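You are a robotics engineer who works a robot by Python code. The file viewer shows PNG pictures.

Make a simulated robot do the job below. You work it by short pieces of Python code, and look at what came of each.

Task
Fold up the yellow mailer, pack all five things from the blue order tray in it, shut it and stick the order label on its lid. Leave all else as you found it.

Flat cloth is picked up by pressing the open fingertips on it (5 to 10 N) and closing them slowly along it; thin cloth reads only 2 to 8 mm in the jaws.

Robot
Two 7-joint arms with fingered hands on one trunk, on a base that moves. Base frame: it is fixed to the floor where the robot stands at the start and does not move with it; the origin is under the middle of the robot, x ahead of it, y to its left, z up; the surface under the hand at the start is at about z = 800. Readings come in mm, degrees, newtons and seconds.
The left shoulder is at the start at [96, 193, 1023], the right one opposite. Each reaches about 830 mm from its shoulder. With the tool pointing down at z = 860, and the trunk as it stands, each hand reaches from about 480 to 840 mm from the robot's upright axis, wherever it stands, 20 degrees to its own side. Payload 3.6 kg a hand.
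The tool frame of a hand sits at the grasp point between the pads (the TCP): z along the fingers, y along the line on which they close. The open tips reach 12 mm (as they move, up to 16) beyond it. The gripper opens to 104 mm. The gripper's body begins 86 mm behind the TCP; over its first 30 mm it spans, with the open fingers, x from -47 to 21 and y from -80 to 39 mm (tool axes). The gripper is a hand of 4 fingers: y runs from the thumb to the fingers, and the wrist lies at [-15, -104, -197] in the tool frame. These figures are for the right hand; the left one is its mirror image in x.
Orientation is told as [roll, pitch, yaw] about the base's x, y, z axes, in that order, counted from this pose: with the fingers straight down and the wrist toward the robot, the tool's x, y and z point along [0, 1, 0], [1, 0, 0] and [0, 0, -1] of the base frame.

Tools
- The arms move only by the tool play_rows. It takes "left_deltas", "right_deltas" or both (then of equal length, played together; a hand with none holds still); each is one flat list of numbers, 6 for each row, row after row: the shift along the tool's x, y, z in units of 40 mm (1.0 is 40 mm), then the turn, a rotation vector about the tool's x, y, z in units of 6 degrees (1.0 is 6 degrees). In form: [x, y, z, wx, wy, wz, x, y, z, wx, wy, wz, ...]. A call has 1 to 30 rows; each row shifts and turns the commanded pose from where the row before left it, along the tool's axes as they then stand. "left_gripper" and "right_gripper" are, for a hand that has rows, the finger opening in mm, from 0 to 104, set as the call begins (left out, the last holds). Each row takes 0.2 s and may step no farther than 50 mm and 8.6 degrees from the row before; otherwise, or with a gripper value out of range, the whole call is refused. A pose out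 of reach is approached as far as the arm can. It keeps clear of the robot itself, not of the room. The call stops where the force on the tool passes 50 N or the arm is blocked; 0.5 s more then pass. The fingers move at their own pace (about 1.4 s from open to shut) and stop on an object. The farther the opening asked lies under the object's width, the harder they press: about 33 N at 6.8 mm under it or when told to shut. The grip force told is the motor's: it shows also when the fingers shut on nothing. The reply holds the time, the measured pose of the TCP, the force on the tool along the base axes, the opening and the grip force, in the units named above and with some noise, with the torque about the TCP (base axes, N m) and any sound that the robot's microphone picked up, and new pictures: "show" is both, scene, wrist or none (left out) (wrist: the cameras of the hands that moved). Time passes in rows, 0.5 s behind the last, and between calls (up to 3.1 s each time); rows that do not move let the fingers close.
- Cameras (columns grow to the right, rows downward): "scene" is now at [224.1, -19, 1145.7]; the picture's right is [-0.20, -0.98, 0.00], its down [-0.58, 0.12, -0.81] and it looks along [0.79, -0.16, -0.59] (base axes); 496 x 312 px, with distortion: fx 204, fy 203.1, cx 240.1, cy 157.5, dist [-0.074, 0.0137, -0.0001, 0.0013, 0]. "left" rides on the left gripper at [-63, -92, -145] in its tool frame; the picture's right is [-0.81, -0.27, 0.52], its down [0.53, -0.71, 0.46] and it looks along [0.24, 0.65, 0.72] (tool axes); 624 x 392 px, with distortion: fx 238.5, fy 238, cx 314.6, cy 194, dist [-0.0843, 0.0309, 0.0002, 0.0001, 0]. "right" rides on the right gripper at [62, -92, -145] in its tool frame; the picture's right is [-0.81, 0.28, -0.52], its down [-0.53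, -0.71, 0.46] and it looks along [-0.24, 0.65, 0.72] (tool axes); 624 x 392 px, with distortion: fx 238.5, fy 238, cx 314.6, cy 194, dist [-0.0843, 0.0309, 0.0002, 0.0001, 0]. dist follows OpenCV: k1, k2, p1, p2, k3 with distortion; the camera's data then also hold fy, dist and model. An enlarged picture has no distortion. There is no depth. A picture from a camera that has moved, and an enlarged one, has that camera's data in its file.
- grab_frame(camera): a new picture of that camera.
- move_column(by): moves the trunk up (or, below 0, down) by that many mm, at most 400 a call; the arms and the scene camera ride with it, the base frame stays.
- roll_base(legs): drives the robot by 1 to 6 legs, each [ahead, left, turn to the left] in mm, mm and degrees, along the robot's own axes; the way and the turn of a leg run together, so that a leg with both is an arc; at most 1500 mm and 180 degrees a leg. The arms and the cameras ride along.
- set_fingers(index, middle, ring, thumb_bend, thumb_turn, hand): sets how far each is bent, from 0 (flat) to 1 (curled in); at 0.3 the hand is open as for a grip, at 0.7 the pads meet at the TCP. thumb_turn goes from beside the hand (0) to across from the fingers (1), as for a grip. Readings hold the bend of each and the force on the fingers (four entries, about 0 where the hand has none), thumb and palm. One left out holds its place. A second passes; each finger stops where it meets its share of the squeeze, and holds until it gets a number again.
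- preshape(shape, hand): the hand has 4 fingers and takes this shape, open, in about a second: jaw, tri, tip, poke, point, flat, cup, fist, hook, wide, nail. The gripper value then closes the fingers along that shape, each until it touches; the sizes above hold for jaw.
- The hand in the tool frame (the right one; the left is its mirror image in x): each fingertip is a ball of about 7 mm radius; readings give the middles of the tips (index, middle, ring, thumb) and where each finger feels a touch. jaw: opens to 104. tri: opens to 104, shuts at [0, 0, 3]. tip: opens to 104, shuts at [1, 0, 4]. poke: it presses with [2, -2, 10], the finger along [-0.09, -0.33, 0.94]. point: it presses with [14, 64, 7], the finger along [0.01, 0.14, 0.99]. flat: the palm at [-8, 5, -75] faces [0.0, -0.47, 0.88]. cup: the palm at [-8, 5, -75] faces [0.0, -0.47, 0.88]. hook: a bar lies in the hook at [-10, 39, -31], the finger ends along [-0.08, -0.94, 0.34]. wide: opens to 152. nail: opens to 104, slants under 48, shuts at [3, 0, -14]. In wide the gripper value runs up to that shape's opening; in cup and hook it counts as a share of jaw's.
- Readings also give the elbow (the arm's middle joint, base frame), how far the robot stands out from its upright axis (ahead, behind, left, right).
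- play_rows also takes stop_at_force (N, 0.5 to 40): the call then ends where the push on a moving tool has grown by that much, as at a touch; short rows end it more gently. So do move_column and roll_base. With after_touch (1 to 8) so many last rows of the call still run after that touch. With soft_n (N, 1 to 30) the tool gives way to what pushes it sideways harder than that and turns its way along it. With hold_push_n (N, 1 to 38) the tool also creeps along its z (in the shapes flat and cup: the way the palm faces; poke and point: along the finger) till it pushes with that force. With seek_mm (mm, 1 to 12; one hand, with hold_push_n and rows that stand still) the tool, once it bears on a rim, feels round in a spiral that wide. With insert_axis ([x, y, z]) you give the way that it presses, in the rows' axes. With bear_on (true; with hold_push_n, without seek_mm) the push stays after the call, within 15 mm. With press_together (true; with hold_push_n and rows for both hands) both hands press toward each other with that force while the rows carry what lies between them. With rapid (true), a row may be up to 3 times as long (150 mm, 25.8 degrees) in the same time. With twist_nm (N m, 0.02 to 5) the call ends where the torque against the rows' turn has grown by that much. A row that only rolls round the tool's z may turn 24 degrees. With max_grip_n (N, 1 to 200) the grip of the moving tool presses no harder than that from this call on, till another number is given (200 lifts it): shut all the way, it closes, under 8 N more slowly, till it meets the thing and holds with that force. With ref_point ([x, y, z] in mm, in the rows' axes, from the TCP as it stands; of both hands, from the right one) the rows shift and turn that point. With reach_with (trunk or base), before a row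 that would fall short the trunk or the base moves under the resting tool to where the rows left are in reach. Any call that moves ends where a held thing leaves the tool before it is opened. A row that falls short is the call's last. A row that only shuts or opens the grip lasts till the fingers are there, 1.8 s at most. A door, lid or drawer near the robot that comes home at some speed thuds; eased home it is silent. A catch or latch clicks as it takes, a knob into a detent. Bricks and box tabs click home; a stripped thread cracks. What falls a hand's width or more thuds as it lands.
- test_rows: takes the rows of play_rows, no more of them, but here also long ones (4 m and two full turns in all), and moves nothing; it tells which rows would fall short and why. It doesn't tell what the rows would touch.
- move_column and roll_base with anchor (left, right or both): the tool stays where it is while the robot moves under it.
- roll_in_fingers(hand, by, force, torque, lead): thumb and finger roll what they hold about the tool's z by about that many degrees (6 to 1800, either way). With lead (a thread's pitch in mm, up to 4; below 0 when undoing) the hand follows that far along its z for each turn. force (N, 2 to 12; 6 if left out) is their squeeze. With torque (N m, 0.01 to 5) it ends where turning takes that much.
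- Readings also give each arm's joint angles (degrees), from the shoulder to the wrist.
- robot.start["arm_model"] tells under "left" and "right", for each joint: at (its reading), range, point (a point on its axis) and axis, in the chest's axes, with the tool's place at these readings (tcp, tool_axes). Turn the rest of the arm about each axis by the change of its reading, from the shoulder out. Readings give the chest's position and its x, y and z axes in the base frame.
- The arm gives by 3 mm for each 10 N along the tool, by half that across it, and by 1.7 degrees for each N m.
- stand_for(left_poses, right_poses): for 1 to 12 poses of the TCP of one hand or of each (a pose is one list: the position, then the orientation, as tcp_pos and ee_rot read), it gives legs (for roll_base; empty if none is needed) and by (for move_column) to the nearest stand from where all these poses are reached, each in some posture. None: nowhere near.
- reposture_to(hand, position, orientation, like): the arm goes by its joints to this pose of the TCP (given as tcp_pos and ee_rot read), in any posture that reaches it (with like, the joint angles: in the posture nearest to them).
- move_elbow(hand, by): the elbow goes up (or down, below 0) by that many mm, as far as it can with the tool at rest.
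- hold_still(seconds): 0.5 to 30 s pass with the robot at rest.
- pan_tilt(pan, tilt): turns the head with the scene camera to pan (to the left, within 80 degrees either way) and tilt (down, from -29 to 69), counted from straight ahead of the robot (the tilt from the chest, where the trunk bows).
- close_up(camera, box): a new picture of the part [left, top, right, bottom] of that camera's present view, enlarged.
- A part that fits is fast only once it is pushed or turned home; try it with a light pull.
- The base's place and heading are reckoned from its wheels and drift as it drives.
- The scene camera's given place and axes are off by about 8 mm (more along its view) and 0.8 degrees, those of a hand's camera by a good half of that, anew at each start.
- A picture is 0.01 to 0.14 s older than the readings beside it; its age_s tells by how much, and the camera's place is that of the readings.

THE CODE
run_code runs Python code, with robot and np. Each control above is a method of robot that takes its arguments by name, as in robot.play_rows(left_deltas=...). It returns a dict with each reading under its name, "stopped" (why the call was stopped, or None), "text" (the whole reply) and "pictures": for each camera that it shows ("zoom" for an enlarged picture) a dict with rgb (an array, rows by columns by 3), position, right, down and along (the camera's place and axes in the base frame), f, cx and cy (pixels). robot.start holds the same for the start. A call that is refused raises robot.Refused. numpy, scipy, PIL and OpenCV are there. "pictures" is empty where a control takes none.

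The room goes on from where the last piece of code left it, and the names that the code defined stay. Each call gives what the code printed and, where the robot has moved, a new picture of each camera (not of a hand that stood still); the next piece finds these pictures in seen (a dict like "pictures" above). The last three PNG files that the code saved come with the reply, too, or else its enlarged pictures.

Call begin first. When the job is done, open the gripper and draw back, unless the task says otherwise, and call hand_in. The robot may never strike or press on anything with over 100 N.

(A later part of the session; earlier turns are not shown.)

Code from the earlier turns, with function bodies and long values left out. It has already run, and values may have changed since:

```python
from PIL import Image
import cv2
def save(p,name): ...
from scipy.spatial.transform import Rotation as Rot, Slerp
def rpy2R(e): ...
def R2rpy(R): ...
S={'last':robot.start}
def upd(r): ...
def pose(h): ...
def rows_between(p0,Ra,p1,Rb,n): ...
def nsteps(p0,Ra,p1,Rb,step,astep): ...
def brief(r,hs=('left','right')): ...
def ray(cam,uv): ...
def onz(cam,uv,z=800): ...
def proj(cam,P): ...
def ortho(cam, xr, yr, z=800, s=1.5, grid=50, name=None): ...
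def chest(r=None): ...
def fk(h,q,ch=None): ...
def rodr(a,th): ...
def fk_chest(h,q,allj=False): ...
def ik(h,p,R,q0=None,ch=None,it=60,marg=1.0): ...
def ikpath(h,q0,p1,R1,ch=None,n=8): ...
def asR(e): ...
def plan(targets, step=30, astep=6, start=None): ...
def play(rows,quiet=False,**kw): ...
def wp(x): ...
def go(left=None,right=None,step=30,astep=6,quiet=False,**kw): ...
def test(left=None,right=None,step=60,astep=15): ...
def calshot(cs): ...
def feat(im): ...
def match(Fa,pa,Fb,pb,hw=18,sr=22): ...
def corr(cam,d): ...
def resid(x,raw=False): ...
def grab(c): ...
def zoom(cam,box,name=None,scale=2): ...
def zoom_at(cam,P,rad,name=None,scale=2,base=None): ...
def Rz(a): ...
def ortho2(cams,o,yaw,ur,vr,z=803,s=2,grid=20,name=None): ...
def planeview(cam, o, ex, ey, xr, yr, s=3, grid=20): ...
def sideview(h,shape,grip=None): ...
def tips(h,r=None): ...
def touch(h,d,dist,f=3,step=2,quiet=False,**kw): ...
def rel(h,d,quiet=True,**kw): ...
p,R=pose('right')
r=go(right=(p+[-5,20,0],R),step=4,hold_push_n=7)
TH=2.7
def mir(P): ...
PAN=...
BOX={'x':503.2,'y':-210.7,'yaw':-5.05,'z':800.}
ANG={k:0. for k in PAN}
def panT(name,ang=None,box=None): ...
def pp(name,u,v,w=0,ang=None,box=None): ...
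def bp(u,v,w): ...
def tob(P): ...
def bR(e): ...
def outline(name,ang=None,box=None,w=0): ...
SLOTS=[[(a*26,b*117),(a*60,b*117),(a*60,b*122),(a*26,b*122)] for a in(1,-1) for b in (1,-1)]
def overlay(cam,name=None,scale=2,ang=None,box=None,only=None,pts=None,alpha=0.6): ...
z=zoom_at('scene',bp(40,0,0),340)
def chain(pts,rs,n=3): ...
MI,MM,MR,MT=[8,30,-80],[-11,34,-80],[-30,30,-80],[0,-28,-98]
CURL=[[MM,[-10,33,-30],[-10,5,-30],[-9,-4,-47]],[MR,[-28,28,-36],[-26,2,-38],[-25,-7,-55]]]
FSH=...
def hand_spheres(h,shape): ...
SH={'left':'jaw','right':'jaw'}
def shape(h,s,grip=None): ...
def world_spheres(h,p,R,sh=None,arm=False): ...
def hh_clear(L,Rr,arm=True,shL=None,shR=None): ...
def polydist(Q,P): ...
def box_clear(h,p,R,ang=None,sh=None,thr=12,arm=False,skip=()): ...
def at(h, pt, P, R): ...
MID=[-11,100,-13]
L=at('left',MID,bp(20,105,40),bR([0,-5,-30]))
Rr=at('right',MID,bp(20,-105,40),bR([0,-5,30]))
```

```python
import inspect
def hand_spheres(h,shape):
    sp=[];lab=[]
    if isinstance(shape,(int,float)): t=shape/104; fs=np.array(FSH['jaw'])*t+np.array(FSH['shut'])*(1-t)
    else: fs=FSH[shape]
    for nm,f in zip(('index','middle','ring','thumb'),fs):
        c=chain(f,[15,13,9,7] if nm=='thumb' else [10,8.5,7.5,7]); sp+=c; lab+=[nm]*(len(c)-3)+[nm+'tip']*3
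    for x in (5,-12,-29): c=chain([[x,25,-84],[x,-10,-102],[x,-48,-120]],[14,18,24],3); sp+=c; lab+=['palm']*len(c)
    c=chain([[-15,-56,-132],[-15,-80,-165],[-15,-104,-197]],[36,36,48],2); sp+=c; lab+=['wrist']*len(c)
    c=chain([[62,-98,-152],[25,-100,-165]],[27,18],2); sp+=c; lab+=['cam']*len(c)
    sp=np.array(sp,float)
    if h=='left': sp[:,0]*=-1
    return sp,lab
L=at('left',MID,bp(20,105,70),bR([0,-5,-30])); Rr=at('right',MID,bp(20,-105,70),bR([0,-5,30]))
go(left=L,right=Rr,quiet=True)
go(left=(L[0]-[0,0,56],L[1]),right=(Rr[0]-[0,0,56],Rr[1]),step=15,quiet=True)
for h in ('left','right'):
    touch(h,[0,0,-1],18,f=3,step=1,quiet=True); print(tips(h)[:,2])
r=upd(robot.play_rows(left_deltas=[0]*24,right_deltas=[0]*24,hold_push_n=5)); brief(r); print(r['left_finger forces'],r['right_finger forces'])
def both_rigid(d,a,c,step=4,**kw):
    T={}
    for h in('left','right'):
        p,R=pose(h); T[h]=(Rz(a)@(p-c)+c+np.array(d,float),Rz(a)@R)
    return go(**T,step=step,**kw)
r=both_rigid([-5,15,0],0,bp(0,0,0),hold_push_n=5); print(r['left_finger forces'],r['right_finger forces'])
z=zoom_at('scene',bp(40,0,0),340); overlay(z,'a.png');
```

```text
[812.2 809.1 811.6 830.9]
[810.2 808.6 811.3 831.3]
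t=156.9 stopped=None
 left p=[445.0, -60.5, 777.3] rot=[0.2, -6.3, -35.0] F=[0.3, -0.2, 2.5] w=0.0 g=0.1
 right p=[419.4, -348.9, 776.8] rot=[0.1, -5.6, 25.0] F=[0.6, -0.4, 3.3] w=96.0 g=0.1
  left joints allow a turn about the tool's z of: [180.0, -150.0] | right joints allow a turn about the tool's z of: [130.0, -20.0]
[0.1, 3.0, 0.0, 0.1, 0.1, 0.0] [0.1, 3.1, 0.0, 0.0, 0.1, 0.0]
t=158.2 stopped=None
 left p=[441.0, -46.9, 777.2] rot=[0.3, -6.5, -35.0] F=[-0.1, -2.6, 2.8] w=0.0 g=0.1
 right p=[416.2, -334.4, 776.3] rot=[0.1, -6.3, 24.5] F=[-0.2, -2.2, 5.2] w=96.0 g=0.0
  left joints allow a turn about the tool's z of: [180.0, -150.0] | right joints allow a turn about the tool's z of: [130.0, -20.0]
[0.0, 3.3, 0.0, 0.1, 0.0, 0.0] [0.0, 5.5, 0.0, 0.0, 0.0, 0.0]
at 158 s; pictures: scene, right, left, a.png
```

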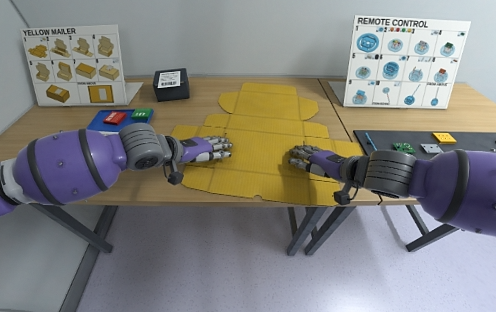

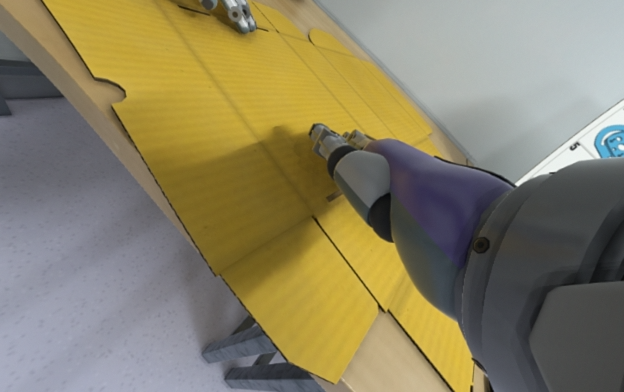

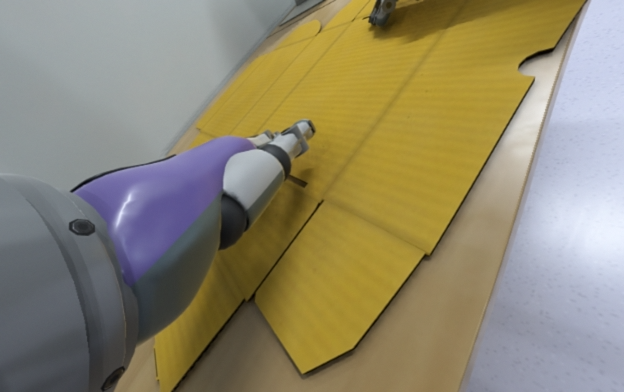

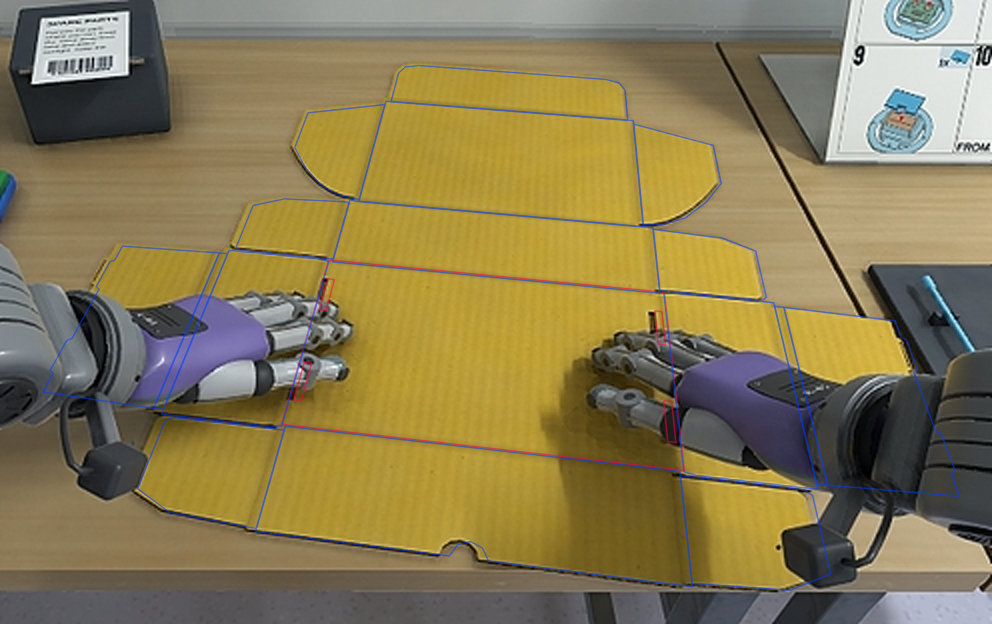

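```python
print(S['last']['left_fingertips'],S['last']['right_fingertips'])
r=both_rigid([-15,10,0],0,bp(0,0,0),hold_push_n=5); print(r['left_finger forces'],r['right_finger forces'],r['left_fingertips'],r['right_fingertips'])
def yellowness(rgb):
    f=rgb.astype(np.float32)+4; return (f[...,1]-f[...,2])/(f[...,0]+f[...,1]+f[...,2])
z=zoom_at('scene',bp(40,0,0),340); overlay(z,'a.png');
y=yellowness(z['rgb']); save(np.clip(y*600,0,255).astype(np.uint8),'b.png')
```

```text
[[-11.5, 95.9, -24.9], [10.0, 106.4, -19.9], [32.9, 97.5, -24.1], [-40.9, 56.9, -47.5]] [[11.8, 95.5, -25.1], [-11.9, 106.0, -19.9], [-33.0, 98.1, -23.1], [41.0, 56.4, -47.0]]
t=159.7 stopped=None
 left p=[426.3, -36.2, 777.7] rot=[0.2, -6.3, -34.9] F=[2.6, -0.5, 3.7] w=0.0 g=0.0
 right p=[399.3, -323.8, 776.1] rot=[0.1, -6.0, 24.7] F=[0.7, -1.7, 5.1] w=96.0 g=0.0
  left joints allow a turn about the tool's z of: [180.0, -150.0] | right joints allow a turn about the tool's z of: [120.0, -20.0]
[0.0, 3.2, 0.0, 0.0, 0.0, 0.0] [0.0, 5.5, 0.0, 0.0, 0.0, 0.1] [[-11.5, 95.9, -24.9], [11.2, 106.0, -20.0], [32.9, 97.5, -24.1], [-40.9, 56.9, -47.5]] [[11.8, 95.5, -25.1], [-9.9, 105.7, -19.7], [-33.0, 98.1, -23.1], [41.0, 56.4, -47.0]]
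at 160 s; pictures: scene, right, left, a.png, b.png
```

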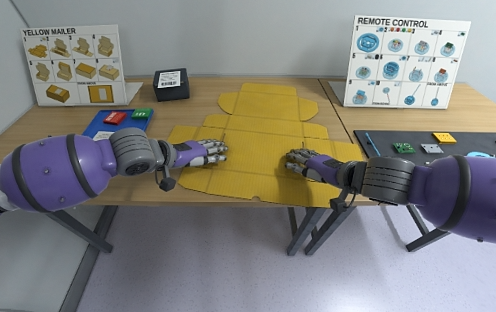

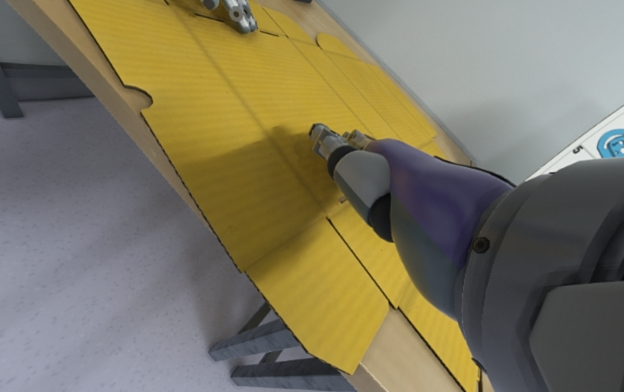

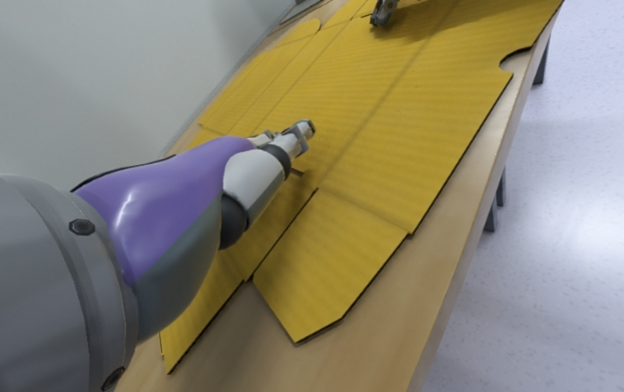

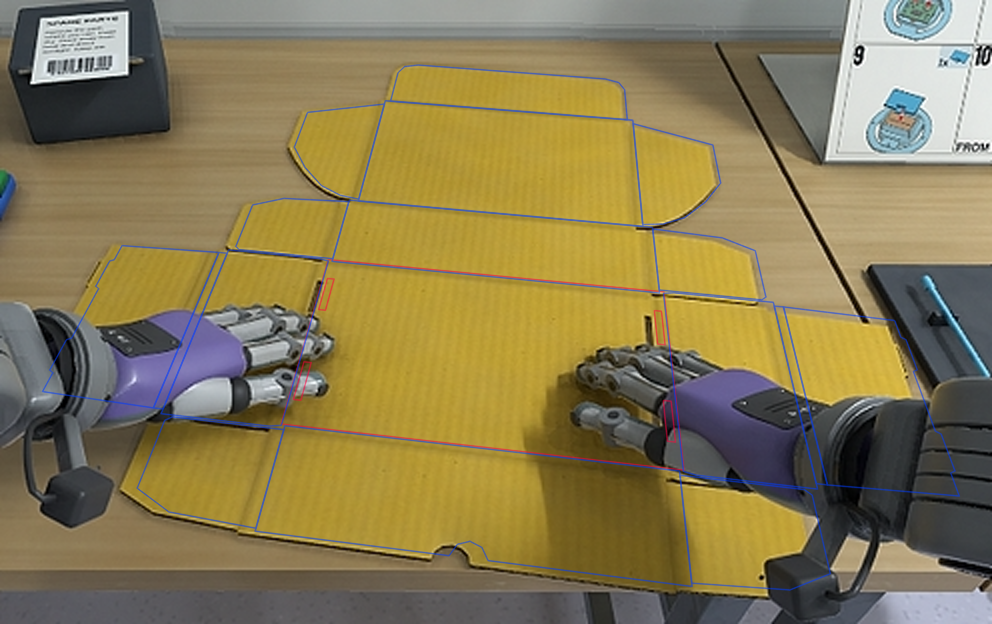

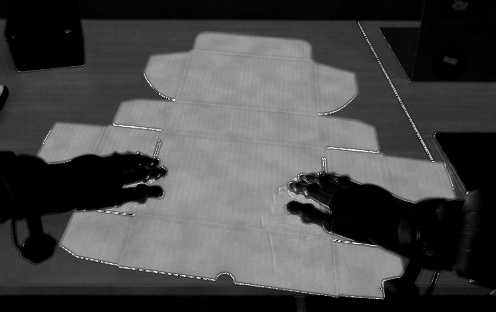

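```python
def render_mask(cam,ang=None,box=None,ss=2):
    H,W=cam['rgb'].shape[:2]; m=np.zeros((H*ss,W*ss),np.uint8)
    for k in PAN:
        P=outline(k,ang,box); Q=np.vstack([np.linspace(P[i],P[(i+1)%len(P)],3,endpoint=False) for i in range(len(P))])
        if ((Q-cam['position'])@cam['along']).min()<10: continue
        uv=(proj(cam,Q)+0.5)*ss-0.5; cv2.fillPoly(m,[np.clip(uv*16,-1e5,1e5).astype(np.int32)],255,cv2.LINE_AA,4)
    return cv2.resize(m,(W,H),interpolation=cv2.INTER_AREA).astype(np.float32)/255
def fit_mask(cams,keys=('x','y','yaw'),apply=True,verbose=True):
    from scipy.optimize import minimize
    data=[]
    for c in cams:
        y=yellowness(c['rgb']); f=c['rgb'].astype(np.float32)
        yel=np.clip((y-0.14)/0.07,0,1); 
        hand=((y<0.035)|(f.sum(2)<150)).astype(np.uint8)
        # unknown: grey or purple things (hands) that may hide the card
        w=1-cv2.dilate(hand,np.ones((3,3),np.uint8)).astype(np.float32)
        data.append((c,yel,w))
    def sp(x):
        b=dict(BOX); a={}
        for k,v in zip(keys,x):
            if k in ANG: a[k]=v
            else: b[k]=v
        return a,b
    def cost(x,bl):
        a,b=sp(x); s=0
        for c,yel,w in data:
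            d=(render_mask(c,a,b)-yel)*w
            if bl: d=cv2.GaussianBlur(d,(0,0),bl)
            s+=(d*d).sum()
        return s
    x=np.array([ANG[k] if k in ANG else BOX.get(k,0) for k in keys],float)
    sc=np.array([1 if k in('x','y','z') else (0.4 if k in('yaw','roll','pitch') else 1.5) for k in keys])
    for bl,st in ((4,6),(0.8,1.5)):
        o=minimize(lambda d:cost(x+d*sc,bl),np.zeros(len(x)),method='Nelder-Mead',options={'initial_simplex':np.vstack([np.zeros(len(x)),np.eye(len(x))*st]),'xatol':0.15,'fatol':1e9,'maxfev':120*len(x)})
        x=x+o.x*sc
    a,b=sp(x)
    if apply: BOX.update(b); ANG.update(a)
    if verbose: print({k:round(float(v),1) for k,v in zip(keys,x)},'cost',round(float(o.fun)))
    return x
fit_mask([z])
T={}
for h in('left','right'):
    p,R=pose(h); tp=tips(h)[1]; Q=Rot.from_rotvec(R[:,0]*np.radians(-8)).as_matrix(); T[h]=(Q@(p-tp)+tp,Q@R)
go(**T,astep=2)
r=upd(robot.play_rows(left_deltas=[0]*30,right_deltas=[0]*30,hold_push_n=11)); brief(r)
r=both_rigid([-15,10,0],0,bp(0,0,0),step=2,hold_push_n=11); print(r['left_finger forces'],r['right_finger forces'])
z=zoom_at('scene',bp(40,0,0),340); fit_mask([z]); overlay(z,'a.png');
```

```text
{'x': 499.5, 'y': -202.0, 'yaw': -5.8} cost 202
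t=161.2 stopped=None
 left p=[429.5, -40.9, 762.2] rot=[0.3, -14.1, -34.7] F=[0.6, 0.1, 4.7] w=0.0 g=0.1
 right p=[403.7, -321.1, 764.6] rot=[0.3, -13.9, 24.7] F=[-1.6, -1.4, 5.0] w=96.0 g=0.0
  left joints allow a turn about the tool's z of: [20.0, -100.0] | right joints allow a turn about the tool's z of: [120.0, -30.0]
t=162.7 stopped=None
 left p=[428.7, -37.4, 759.1] rot=[0.2, -15.2, -34.7] F=[1.6, 0.0, 8.2] w=0.0 g=0.0
 right p=[403.2, -321.0, 758.3] rot=[0.1, -14.7, 24.7] F=[2.4, 0.1, 8.7] w=96.0 g=0.1
  left joints allow a turn about the tool's z of: [20.0, -110.0] | right joints allow a turn about the tool's z of: [120.0, -30.0]
t=165.2 stopped=None
 left p=[415.5, -26.8, 759.2] rot=[0.6, -15.8, -35.1] F=[0.5, -0.9, 10.0] w=96.0 g=0.1
 right p=[389.3, -313.4, 761.2] rot=[0.1, -15.0, 24.1] F=[4.3, -2.1, 10.0] w=0.0 g=0.1
  left joints allow a turn about the tool's z of: [20.0, -140.0] | right joints allow a turn about the tool's z of: [120.0, -40.0]
[1.2, 9.0, 0.5, 0.0, 0.0, 0.1] [0.5, 9.3, 0.4, 0.0, 0.0, 0.1]
{'x': 497.6, 'y': -201.1, 'yaw': -5.8} cost 205
at 165 s; pictures: scene, right, left, a.png
```

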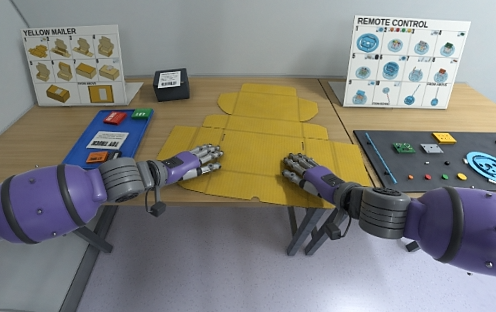

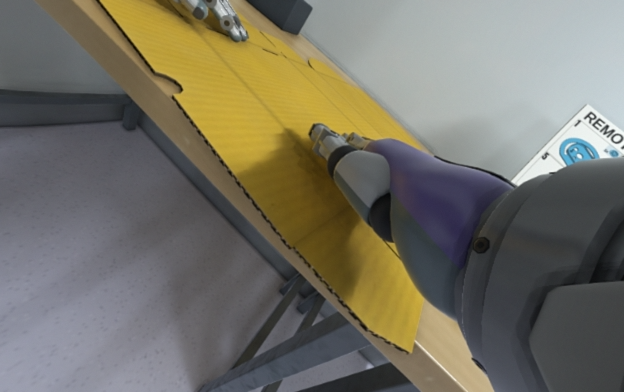

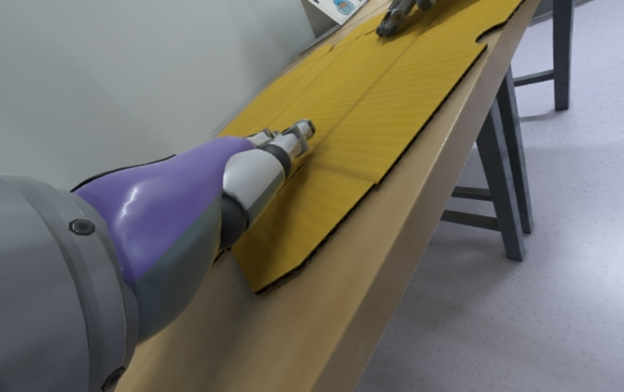

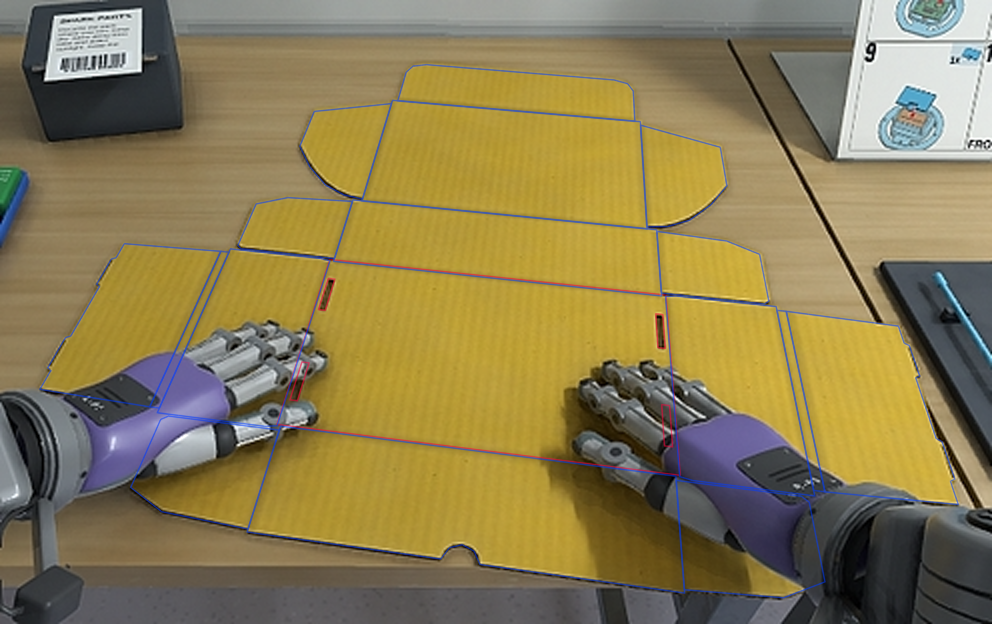

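```python
rel('left',[0,0,60])
shape('left','nail',45); print(S['last']['left_fingertips'])
r=upd(robot.set_fingers(hand='left',index=0.0)); print(r['left_shape'],r['left_fingertips'],r['left_bend'])
TN=np.array(r['left_fingertips'][3])*[-1,1,1]
L=at('left',TN,bp(0,305,60),bR([0,3,-75])); print(hh_clear(L,pose('right')),box_clear('left',*L,thr=60)); test(left=L)
go(left=[(pose('left')[0]+[0,60,80],None),L])
zoom_at('left',tips('left')[3],90,'a.png');
```

```text
[[-1.1, 28.7, -14.0], [8.9, -3.5, -47.0], [24.7, -6.7, -54.9], [-1.7, -31.5, -14.1]]
fingers [[-8.9, 66.4, -9.8], [8.9, -3.5, -47.0], [24.7, -6.7, -54.9], [-1.7, -31.5, -14.1]] [0.29, 0.93, 0.95, 0.4, 1.0]
(287.6, 'index', 'indextip') [('sideL', 'index', 56), ('sideL', 'indextip', 57), ('stripL', 'index', 54), ('stripL', 'indextip', 55), ('innerL', 'index', 51), ('innerL', 'indextip', 47), ('innerL', 'thumbtip', 53), ('table', 'indextip', 50)]
every row is in reach
left fingertips at the last pose, as now bent (base frame): [[537.0, 7.0, 850.0], [545.0, 77.0, 891.0], [560.0, 82.0, 899.0], [530.0, 103.0, 860.0]]
t=174.6 stopped=None
 left p=[536.7, 72.5, 843.1] rot=[-0.1, 2.8, -80.8] F=[-0.1, 0.6, 0.3] w=112.2 g=0.2
  left joints allow a turn about the tool's z of: [0.0, -190.0]
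at 175 s; pictures: scene, right, left, a.png
```

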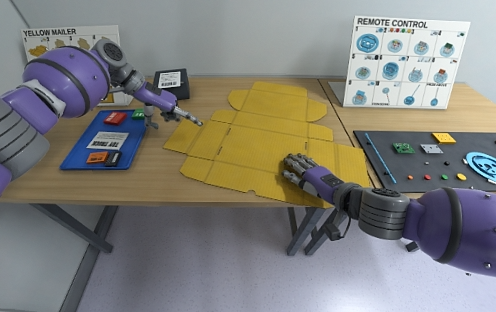

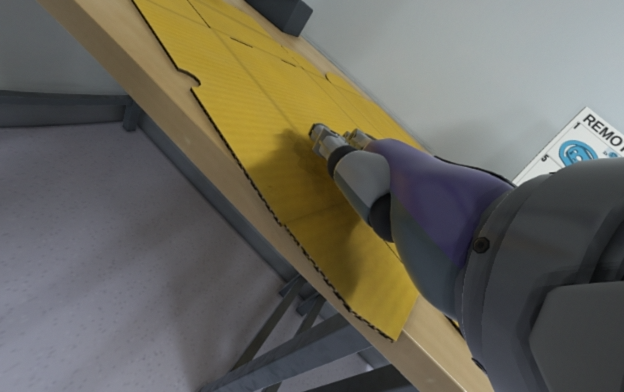

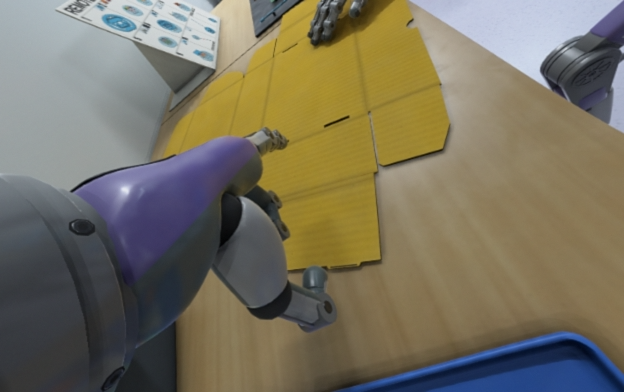

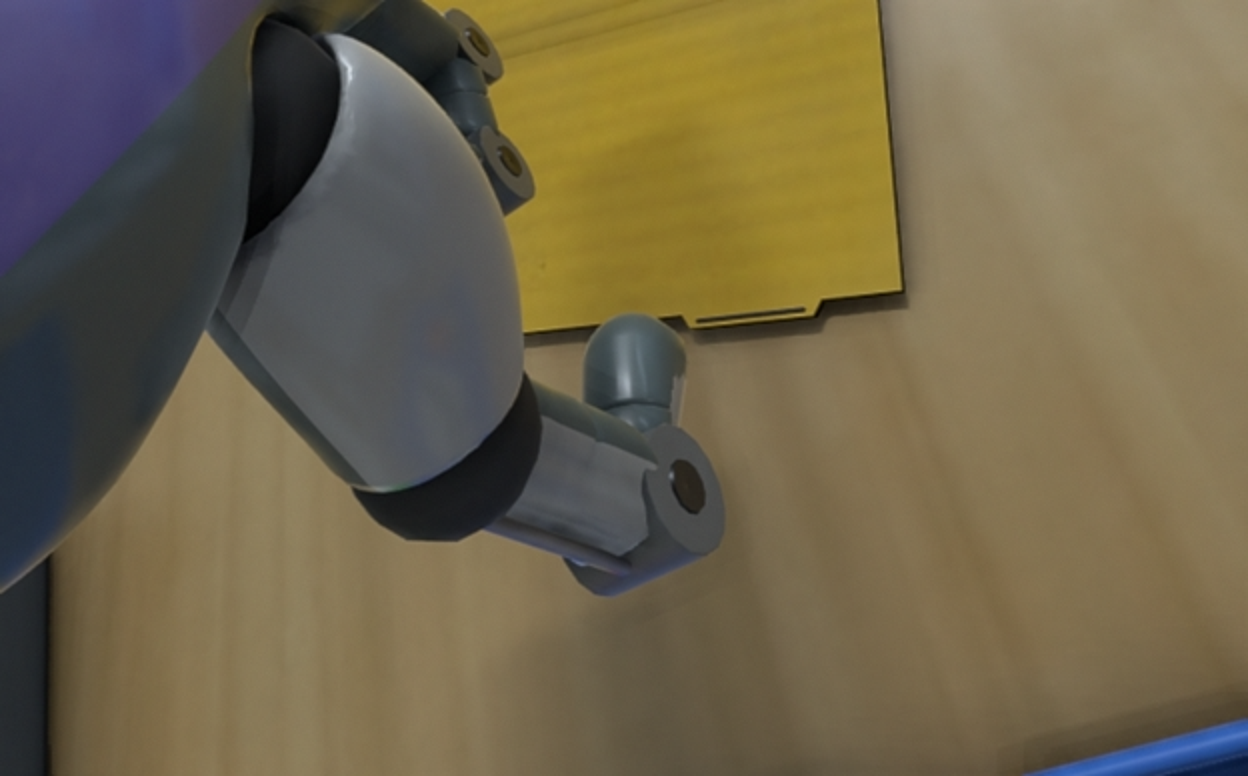

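```python
r=upd(robot.hold_still(seconds=0.5)); print(r['right_mean force'],r['right_finger forces'],r['left_fingertips'],r['left_bend'])
z=zoom_at('scene',bp(40,0,0),340); fit_mask([z]); overlay(z,'a.png');
```

```text
[1.11, -2.03, 10.92] [0.0, 10.8, 0.1, 0.0, 0.0, 0.1] [[-12.4, 96.1, -24.6], [8.9, -3.5, -47.0], [24.7, -6.7, -54.9], [-1.7, -31.5, -14.1]] [0.0, 0.93, 0.95, 0.4, 1.0]
{'x': 514.4, 'y': -208.5, 'yaw': -12.1} cost 114
at 175 s; pictures: scene, a.png
```

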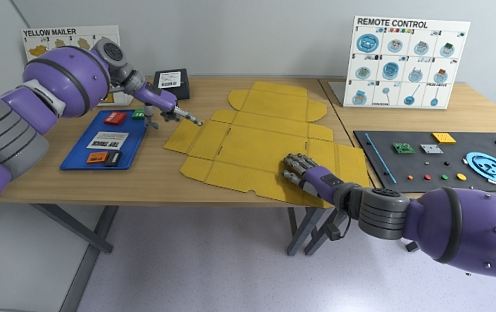

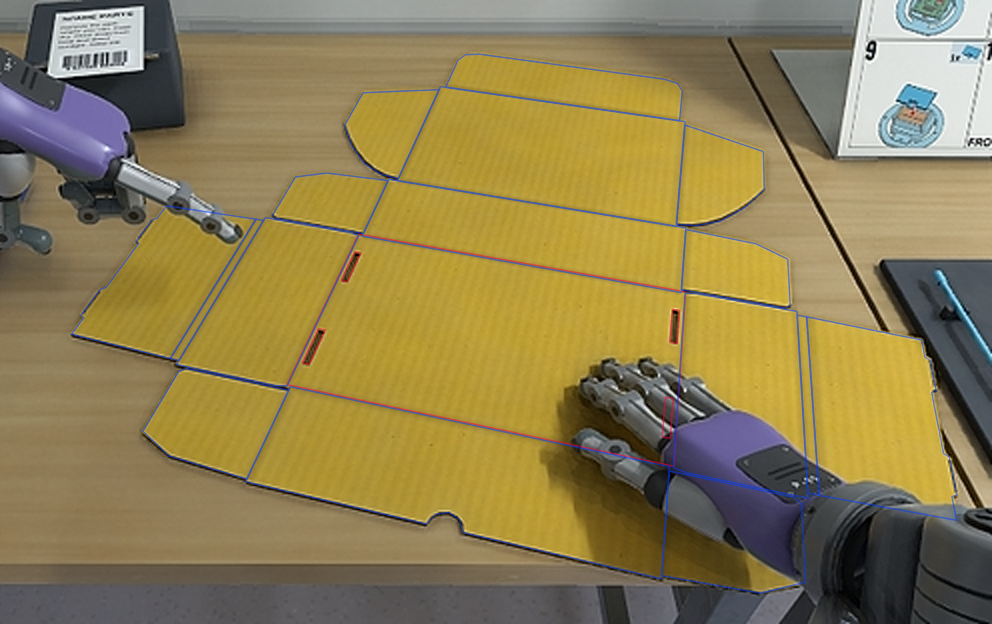

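```python
FSH['nailT']=[FSH['flat'][0]]+CURL+[FSH['nail'][3]]; SH['left']='nailT'
print(tob(tips('right')))
L=at('left',TN,bp(-5,300,16),bR([0,3,-65])); print(box_clear('left',*L,thr=20)); test(left=L)
go(left=[(L[0]+[0,0,35],L[1]),L],step=12,quiet=True)
touch('left',[0,0,-1],14,f=2,step=1); print(tob(tips('left')))
d=Rz(BOX['yaw'])@[0,-1,0]
for i in range(6):
    r=rel('left',d*2.5,step=1); r=upd(robot.hold_still(seconds=0.5)); print(tob(tips('left'))[3],np.array(r['left_mean force'])@Rz(BOX['yaw']),r['left_finger forces'])
    if np.linalg.norm(r['left_mean force'][:2])>2.5: break
zoom_at('scene',tips('left')[3],60,'a.png');
```

```text
[[ -37.8  -68.5   10.6]
 [ -14.9  -80.1    7.3]
 [  -9.8 -101.8   10.8]
 [ -90.6  -70.9   21.5]]
[('sideL', 'index', 17), ('sideL', 'indextip', 8), ('stripL', 'index', 19), ('stripL', 'indextip', 18), ('innerL', 'middle', 17), ('innerL', 'thumbtip', 11), ('table', 'thumbtip', 10)]
left hand would fall short: row 2 (row 2: the arm is stretched; short by 33.0 mm and 2.0 degrees; the last pose is in reach with the trunk moved by -100.0 mm; with reach_with the robot looks for a place from which the rows are in reach)
left fingertips at the last pose, as now bent (base frame): [[589.0, -40.0, 820.0], [588.0, 61.0, 848.0], [603.0, 67.0, 856.0], [572.0, 87.0, 817.0]]
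t=179.4 stopped=None
 left p=[557.3, 64.0, 825.8] rot=[0.1, 3.1, -78.8] F=[0.2, 0.5, 0.3] w=112.2 g=0.1
  left joints allow a turn about the tool's z of: [0.0, 0.0]
[[ 11.9 181.2  45.1]
 [ -7.4 279.8  72.9]
 [  6.  288.6  81. ]
 [-28.9 303.   41.6]]
[-29.  300.3  40.8] [ 0.1  0.  -0.3] [0.1, 0.0, 0.1, 0.0, 0.0, 0.1]
[-26.3 298.   39.7] [0.1 0.2 0.1] [0.0, 0.0, 0.1, 0.0, 0.0, 0.0]
[-27.  296.2  40.8] [-0.1  0.   0.3] [0.0, 0.1, 0.0, 0.0, 0.0, 0.0]
[-28.3 292.4  39.9] [-0.2  0.2 -0.5] [0.0, 0.1, 0.0, 0.0, 0.1, 0.0]
[-25.9 290.5  40.6] [ 0.  -0.4 -0.6] [0.1, 0.0, 0.1, 0.1, 0.0, 0.1]
[-27.  289.3  40.4] [-0.4 -0.2  0. ] [0.0, 0.0, 0.0, 0.1, 0.0, 0.0]
at 189 s; pictures: scene, left, a.png
```

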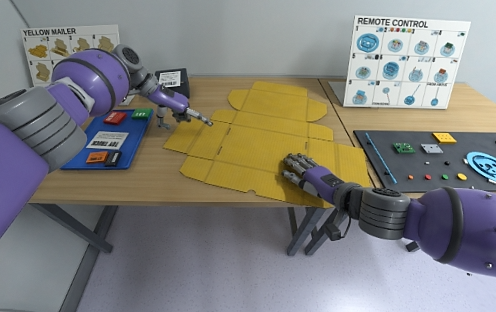

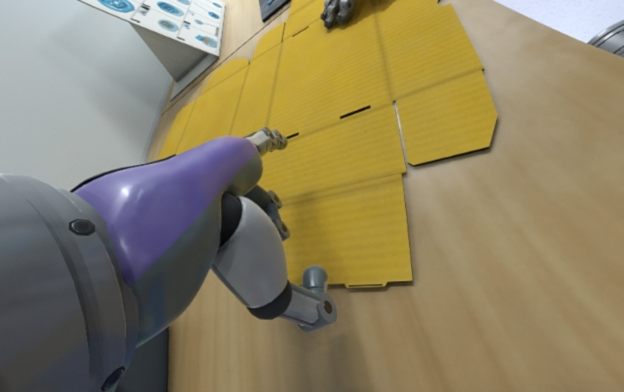

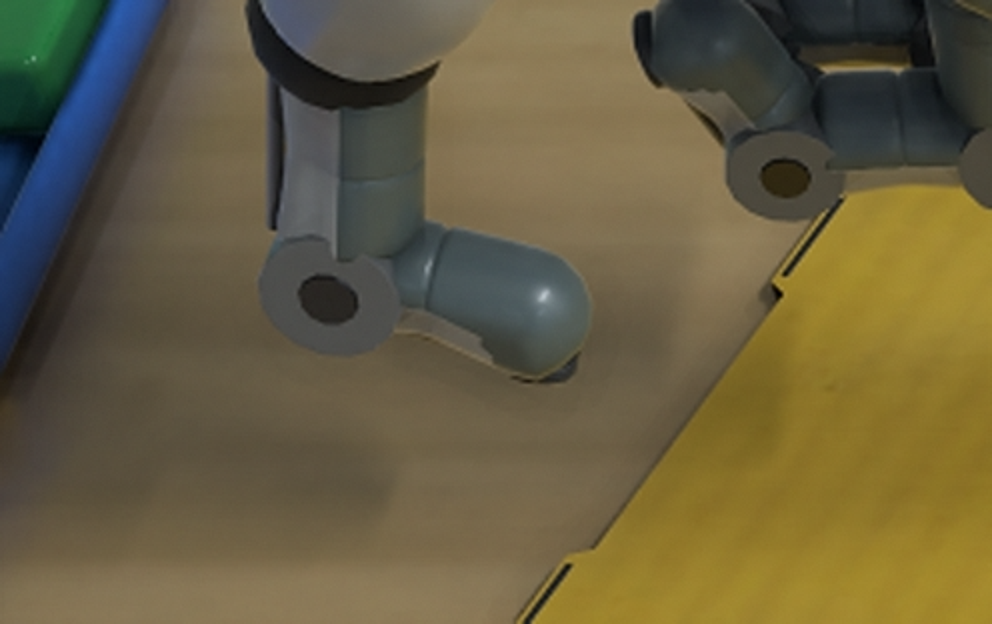

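```python
rel('left',[-40,30,70]); rel('right',[0,0,110])
r=upd(robot.roll_base(legs=[[90,0,0]])); r=upd(robot.move_column(by=-40)); print(r['robot x, y, heading'],r['chest position'],r['trunk travel left (down, up)']); brief(r)
def test(left=None,right=None,step=60,astep=15,verbose=False):
    t={h:wp(v) for h,v in (('left',left),('right',right)) if v is not None}
    for k in (1,2,4,8):
        rows=plan(t,step*k,astep*k)
        if len(next(iter(rows.values())))<=30: break
    r=robot.test_rows(**{h+'_deltas':[float(x) for x in sum(rows[h][:30],[])] for h in rows})
    ok='fall short' not in r['text']
    if verbose or not ok: print(r['text'].split('fingertips at')[0])
    return ok
def sgo(left=None,right=None,**kw):
    assert test(left=left,right=right),'out of reach'
    return go(left=left,right=right,**kw)
upd(robot.pan_tilt(pan=0,tilt=50))
z=zoom_at('scene',bp(40,0,0),340); fit_mask([z]); overlay(z,'a.png');
```

```text
[-5.8, -169.0, 3.1] [62.0, -161.3, 1093.3] [-313.0, 223.0]
t=194.1 stopped=None
 left p=[605.4, 82.5, 854.6] rot=[-0.3, 3.1, -79.0] F=[-0.9, 0.0, 0.4] w=112.2 g=0.1
 right p=[477.9, -306.3, 823.6] rot=[0.3, -12.8, 24.9] F=[0.0, 0.9, -0.5] w=95.9 g=0.0
{'x': 511.7, 'y': -208.1, 'yaw': -12.2} cost 204
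at 195 s; pictures: scene, right, left, a.png
```

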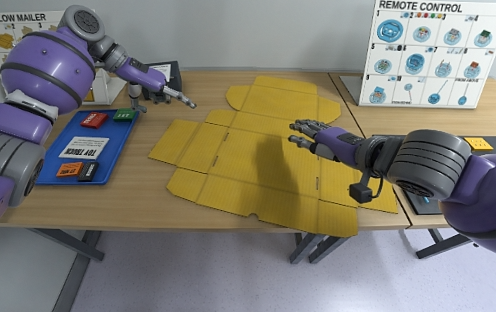

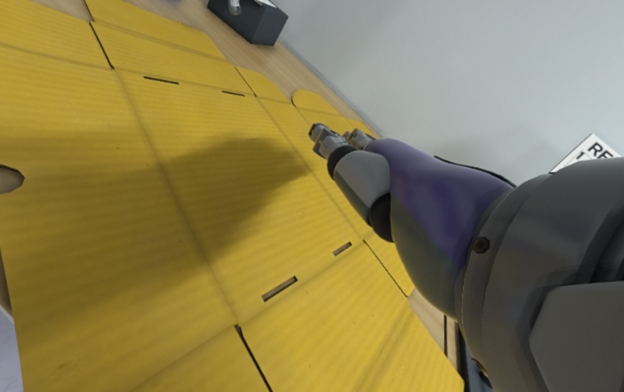

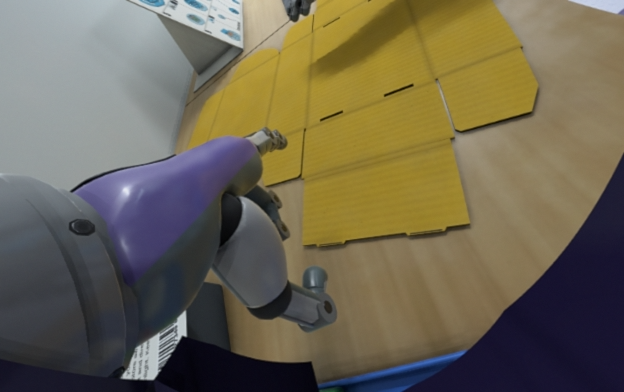

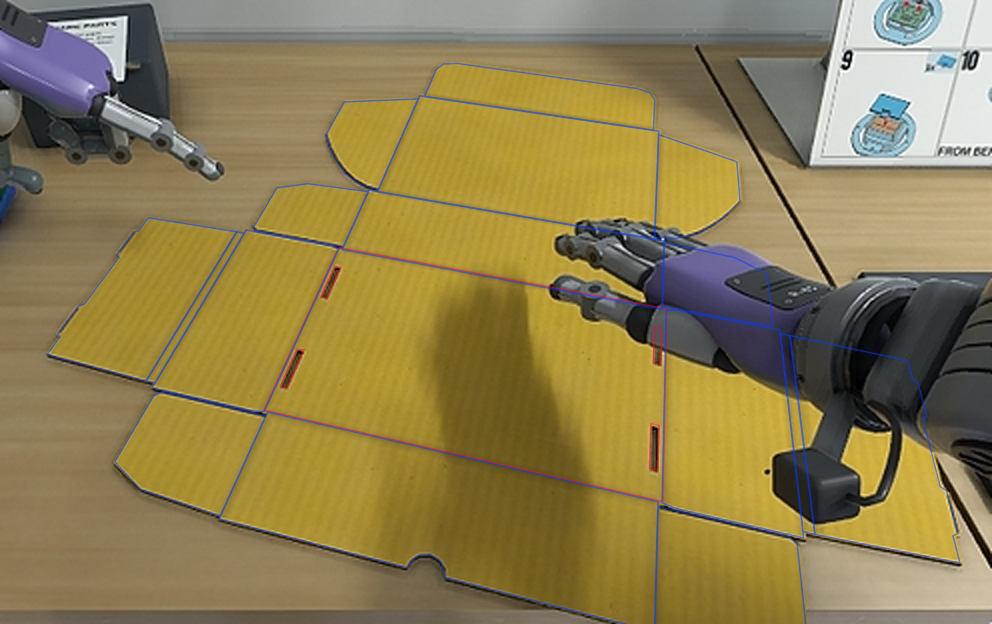

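```python
rel('right',[0,0,60]); 
sgo(right=(bp(0,-30,90),bR([0,-1.5,45])),quiet=True); shape('right','jaw')
sgo(right=(bp(0,-30,22),bR([0,-1.5,45])),step=15,quiet=True)
touch('right',[0,0,-1],14,f=3,step=1,quiet=True)
r=upd(robot.play_rows(right_deltas=[0]*30,hold_push_n=15,bear_on=True)); brief(r,['right']); print(r['right_finger forces'])
L=at('left',TN,bp(-5,300,16),bR([0,2,-65])); print(hh_clear(L,pose('right')))
sgo(left=[(L[0]+[0,0,35],L[1]),L],step=12,quiet=True)
touch('left',[0,0,-1],14,f=2,step=1); print(tob(tips('left')))
d=Rz(BOX['yaw'])@[0,-1,0]
for i in range(8):
    r=rel('left',d*2.5,step=1); r=upd(robot.hold_still(seconds=0.5)); print(tob(tips('left'))[3],np.array(r['left_mean force'])@Rz(BOX['yaw']),r['left_finger forces'])
    if np.linalg.norm(r['left_mean force'][:2])>3: break
zoom_at('scene',tips('left')[3],60,'a.png');
```

```text
t=204.1 stopped=None
 right p=[506.7, -236.6, 812.2] rot=[-0.2, -2.1, 32.7] F=[-4.0, -2.8, 16.0] w=97.7 g=0.1
  right joints allow a turn about the tool's z of: [60.0, -200.0]
[0.0, 8.6, 0.0, 0.0, 7.3, 0.1]
(152.1, 'indextip', 'indextip')
t=209.1 stopped=stopped in row 11 (left hand): the force on the tool changed by as much as was asked; the commanded pose now lies on the row's line, as far along as the tool got
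 left p=[578.3, 56.4, 792.4] rot=[-0.1, 1.9, -77.5] F=[0.1, 0.0, 0.9] w=112.2 g=0.5
  left joints allow a turn about the tool's z of: [50.0, -220.0] | stopped in row 11 (left hand): the force on the tool changed by as much as was asked; the commanded pose now lies on the row's line, as far along as the tool got
[[ 38.6 179.4  13.8]
 [ 16.7 278.1  39.5]
 [ 29.8 287.4  47.4]
 [ -5.1 300.1   7.5]]
[ -3.1 295.5   8.8] [-0.4  0.2  0.3] [0.1, 0.0, 0.1, 0.1, 0.8, 0.1]
[ -3.9 293.5   8.4] [-0.3  0.1  1. ] [0.0, 0.0, 0.0, 0.1, 1.1, 0.0]
[ -4.2 293.1   9.6] [-0.6  2.4  1.8] [0.1, 0.0, 0.0, 0.0, 3.8, 0.1]
[ -3.2 292.5   6.1] [-1.4  5.6  4. ] [0.0, 0.0, 0.0, 0.0, 7.9, 0.0]
at 217 s; pictures: scene, right, left, a.png
```

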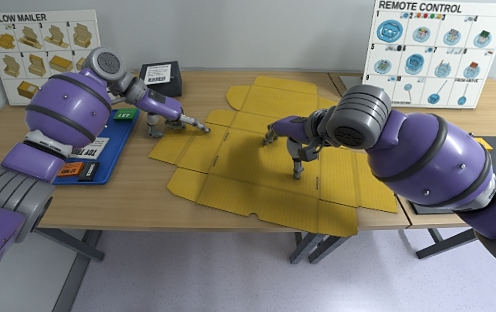

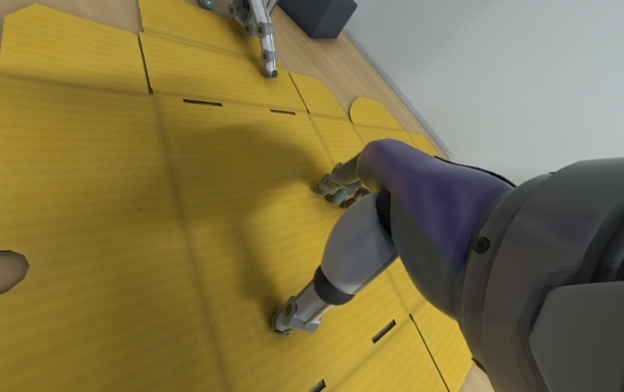

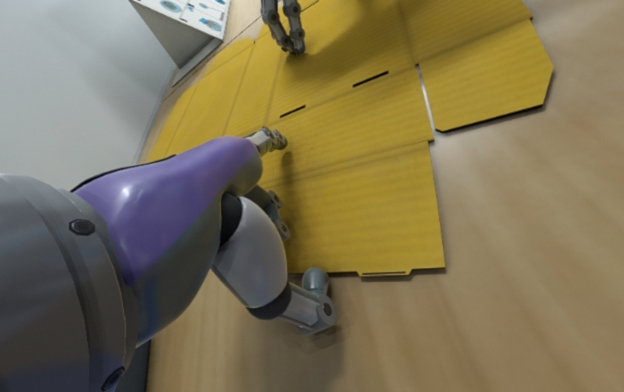

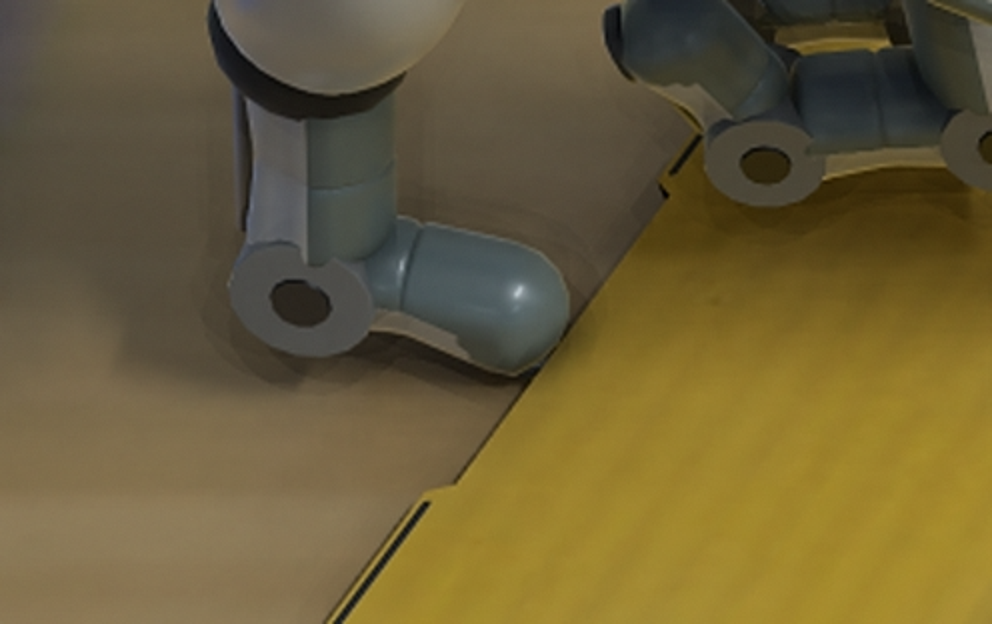

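```python
def cmdmove(h,d,n=1,Q=None,quiet=True,**kw):
    # shift the commanded pose by d (base frame), without re-reading the deflection
    p,R=pose(h); R1=R if Q is None else Q@R
    return play({h:rows_between(p,R,p+np.array(d,float),R1,n)},quiet=quiet,**kw)
def bF(h): 
    r=upd(robot.hold_still(seconds=0.5)); return np.array(r[h+'_mean force'])@Rz(BOX['yaw'])
ims=[]
for i in range(4):
    cmdmove('left',Rz(BOX['yaw'])@[0,-0.3*i,4],n=3); f=bF('left'); print(tob(tips('left'))[3],f,S['last']['left_finger forces'])
    ims.append(zoom_at('scene',bp(-5,270,10),80)['rgb'])
save(np.vstack([np.hstack(ims[:2]),np.hstack(ims[2:])]),'a.png')
```

```text
[ -2.6 292.9   8.9] [-0.9  4.8 -0.2] [0.1, 0.0, 0.0, 0.0, 4.6, 0.0]
[ -3.1 291.4  12.8] [0.4 5.3 0.2] [0.0, 0.1, 0.0, 0.0, 5.0, 0.1]
[ -2.6 293.2  18.7] [-0.5  5.3  0.2] [0.1, 0.0, 0.0, 0.0, 5.5, 0.0]
[ -2.9 291.9  22.2] [-1.5  6.   0.4] [0.0, 0.0, 0.1, 0.1, 6.4, 0.2]
at 228 s; pictures: scene, left, a.png
```

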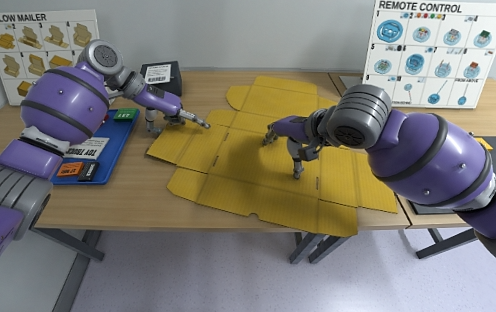

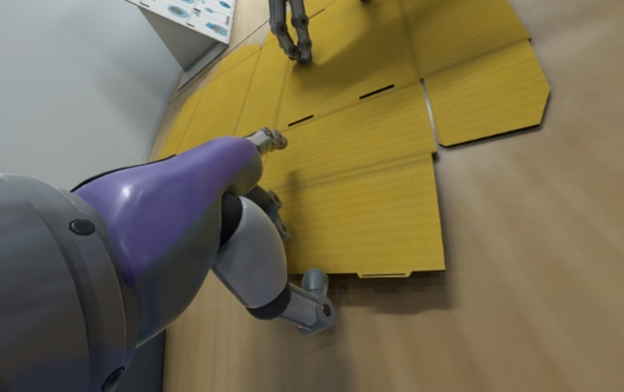

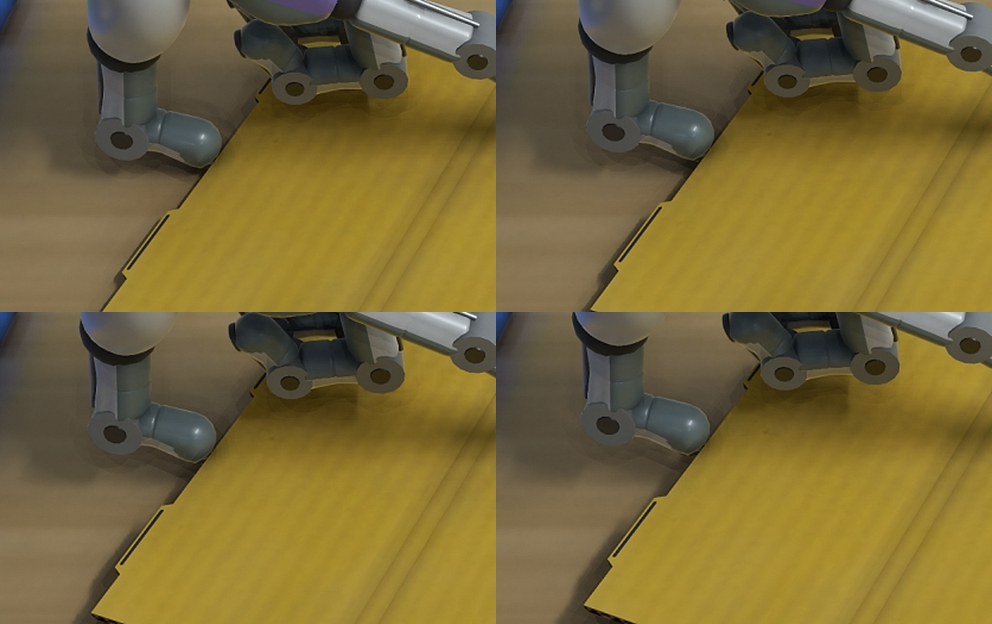

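```python
th=10.; ims=[]
for i in range(7):
    t1=th+5; d=80*np.array([0,np.cos(np.radians(t1))-np.cos(np.radians(th)),np.sin(np.radians(t1))-np.sin(np.radians(th))]); th=t1
    rad=np.array([0,np.cos(np.radians(th)),np.sin(np.radians(th))])
    fr=f@rad; d=d+rad*np.clip((fr-4)*0.3,-1,2)
    cmdmove('left',Rz(BOX['yaw'])@d,n=3); f=bF('left'); print(th,tob(tips('left'))[3],f)
    if i in(0,2,4,6): ims.append(zoom_at('scene',bp(-5,240,30),110)['rgb'])
save(np.vstack([np.hstack(ims[:2]),np.hstack(ims[2:])]),'a.png')
```

```text
15.0 [ -3.6 290.2  27.3] [-0.8  6.3  0.6]
20.0 [ -4.3 288.3  34.8] [-0.3  5.7  0.7]
25.0 [ -3.4 286.2  42.7] [-1.   5.4  0.9]
30.0 [ -3.8 285.   48. ] [-0.5  4.8  1.1]
35.0 [ -3.4 280.6  54.8] [-0.6  5.2  1.6]
40.0 [ -2.  274.4  61.5] [0.7 4.2 1. ]
45.0 [ -3.9 266.5  65.7] [ 0.5  0.2 -0.3]
at 244 s; pictures: scene, left, a.png
```

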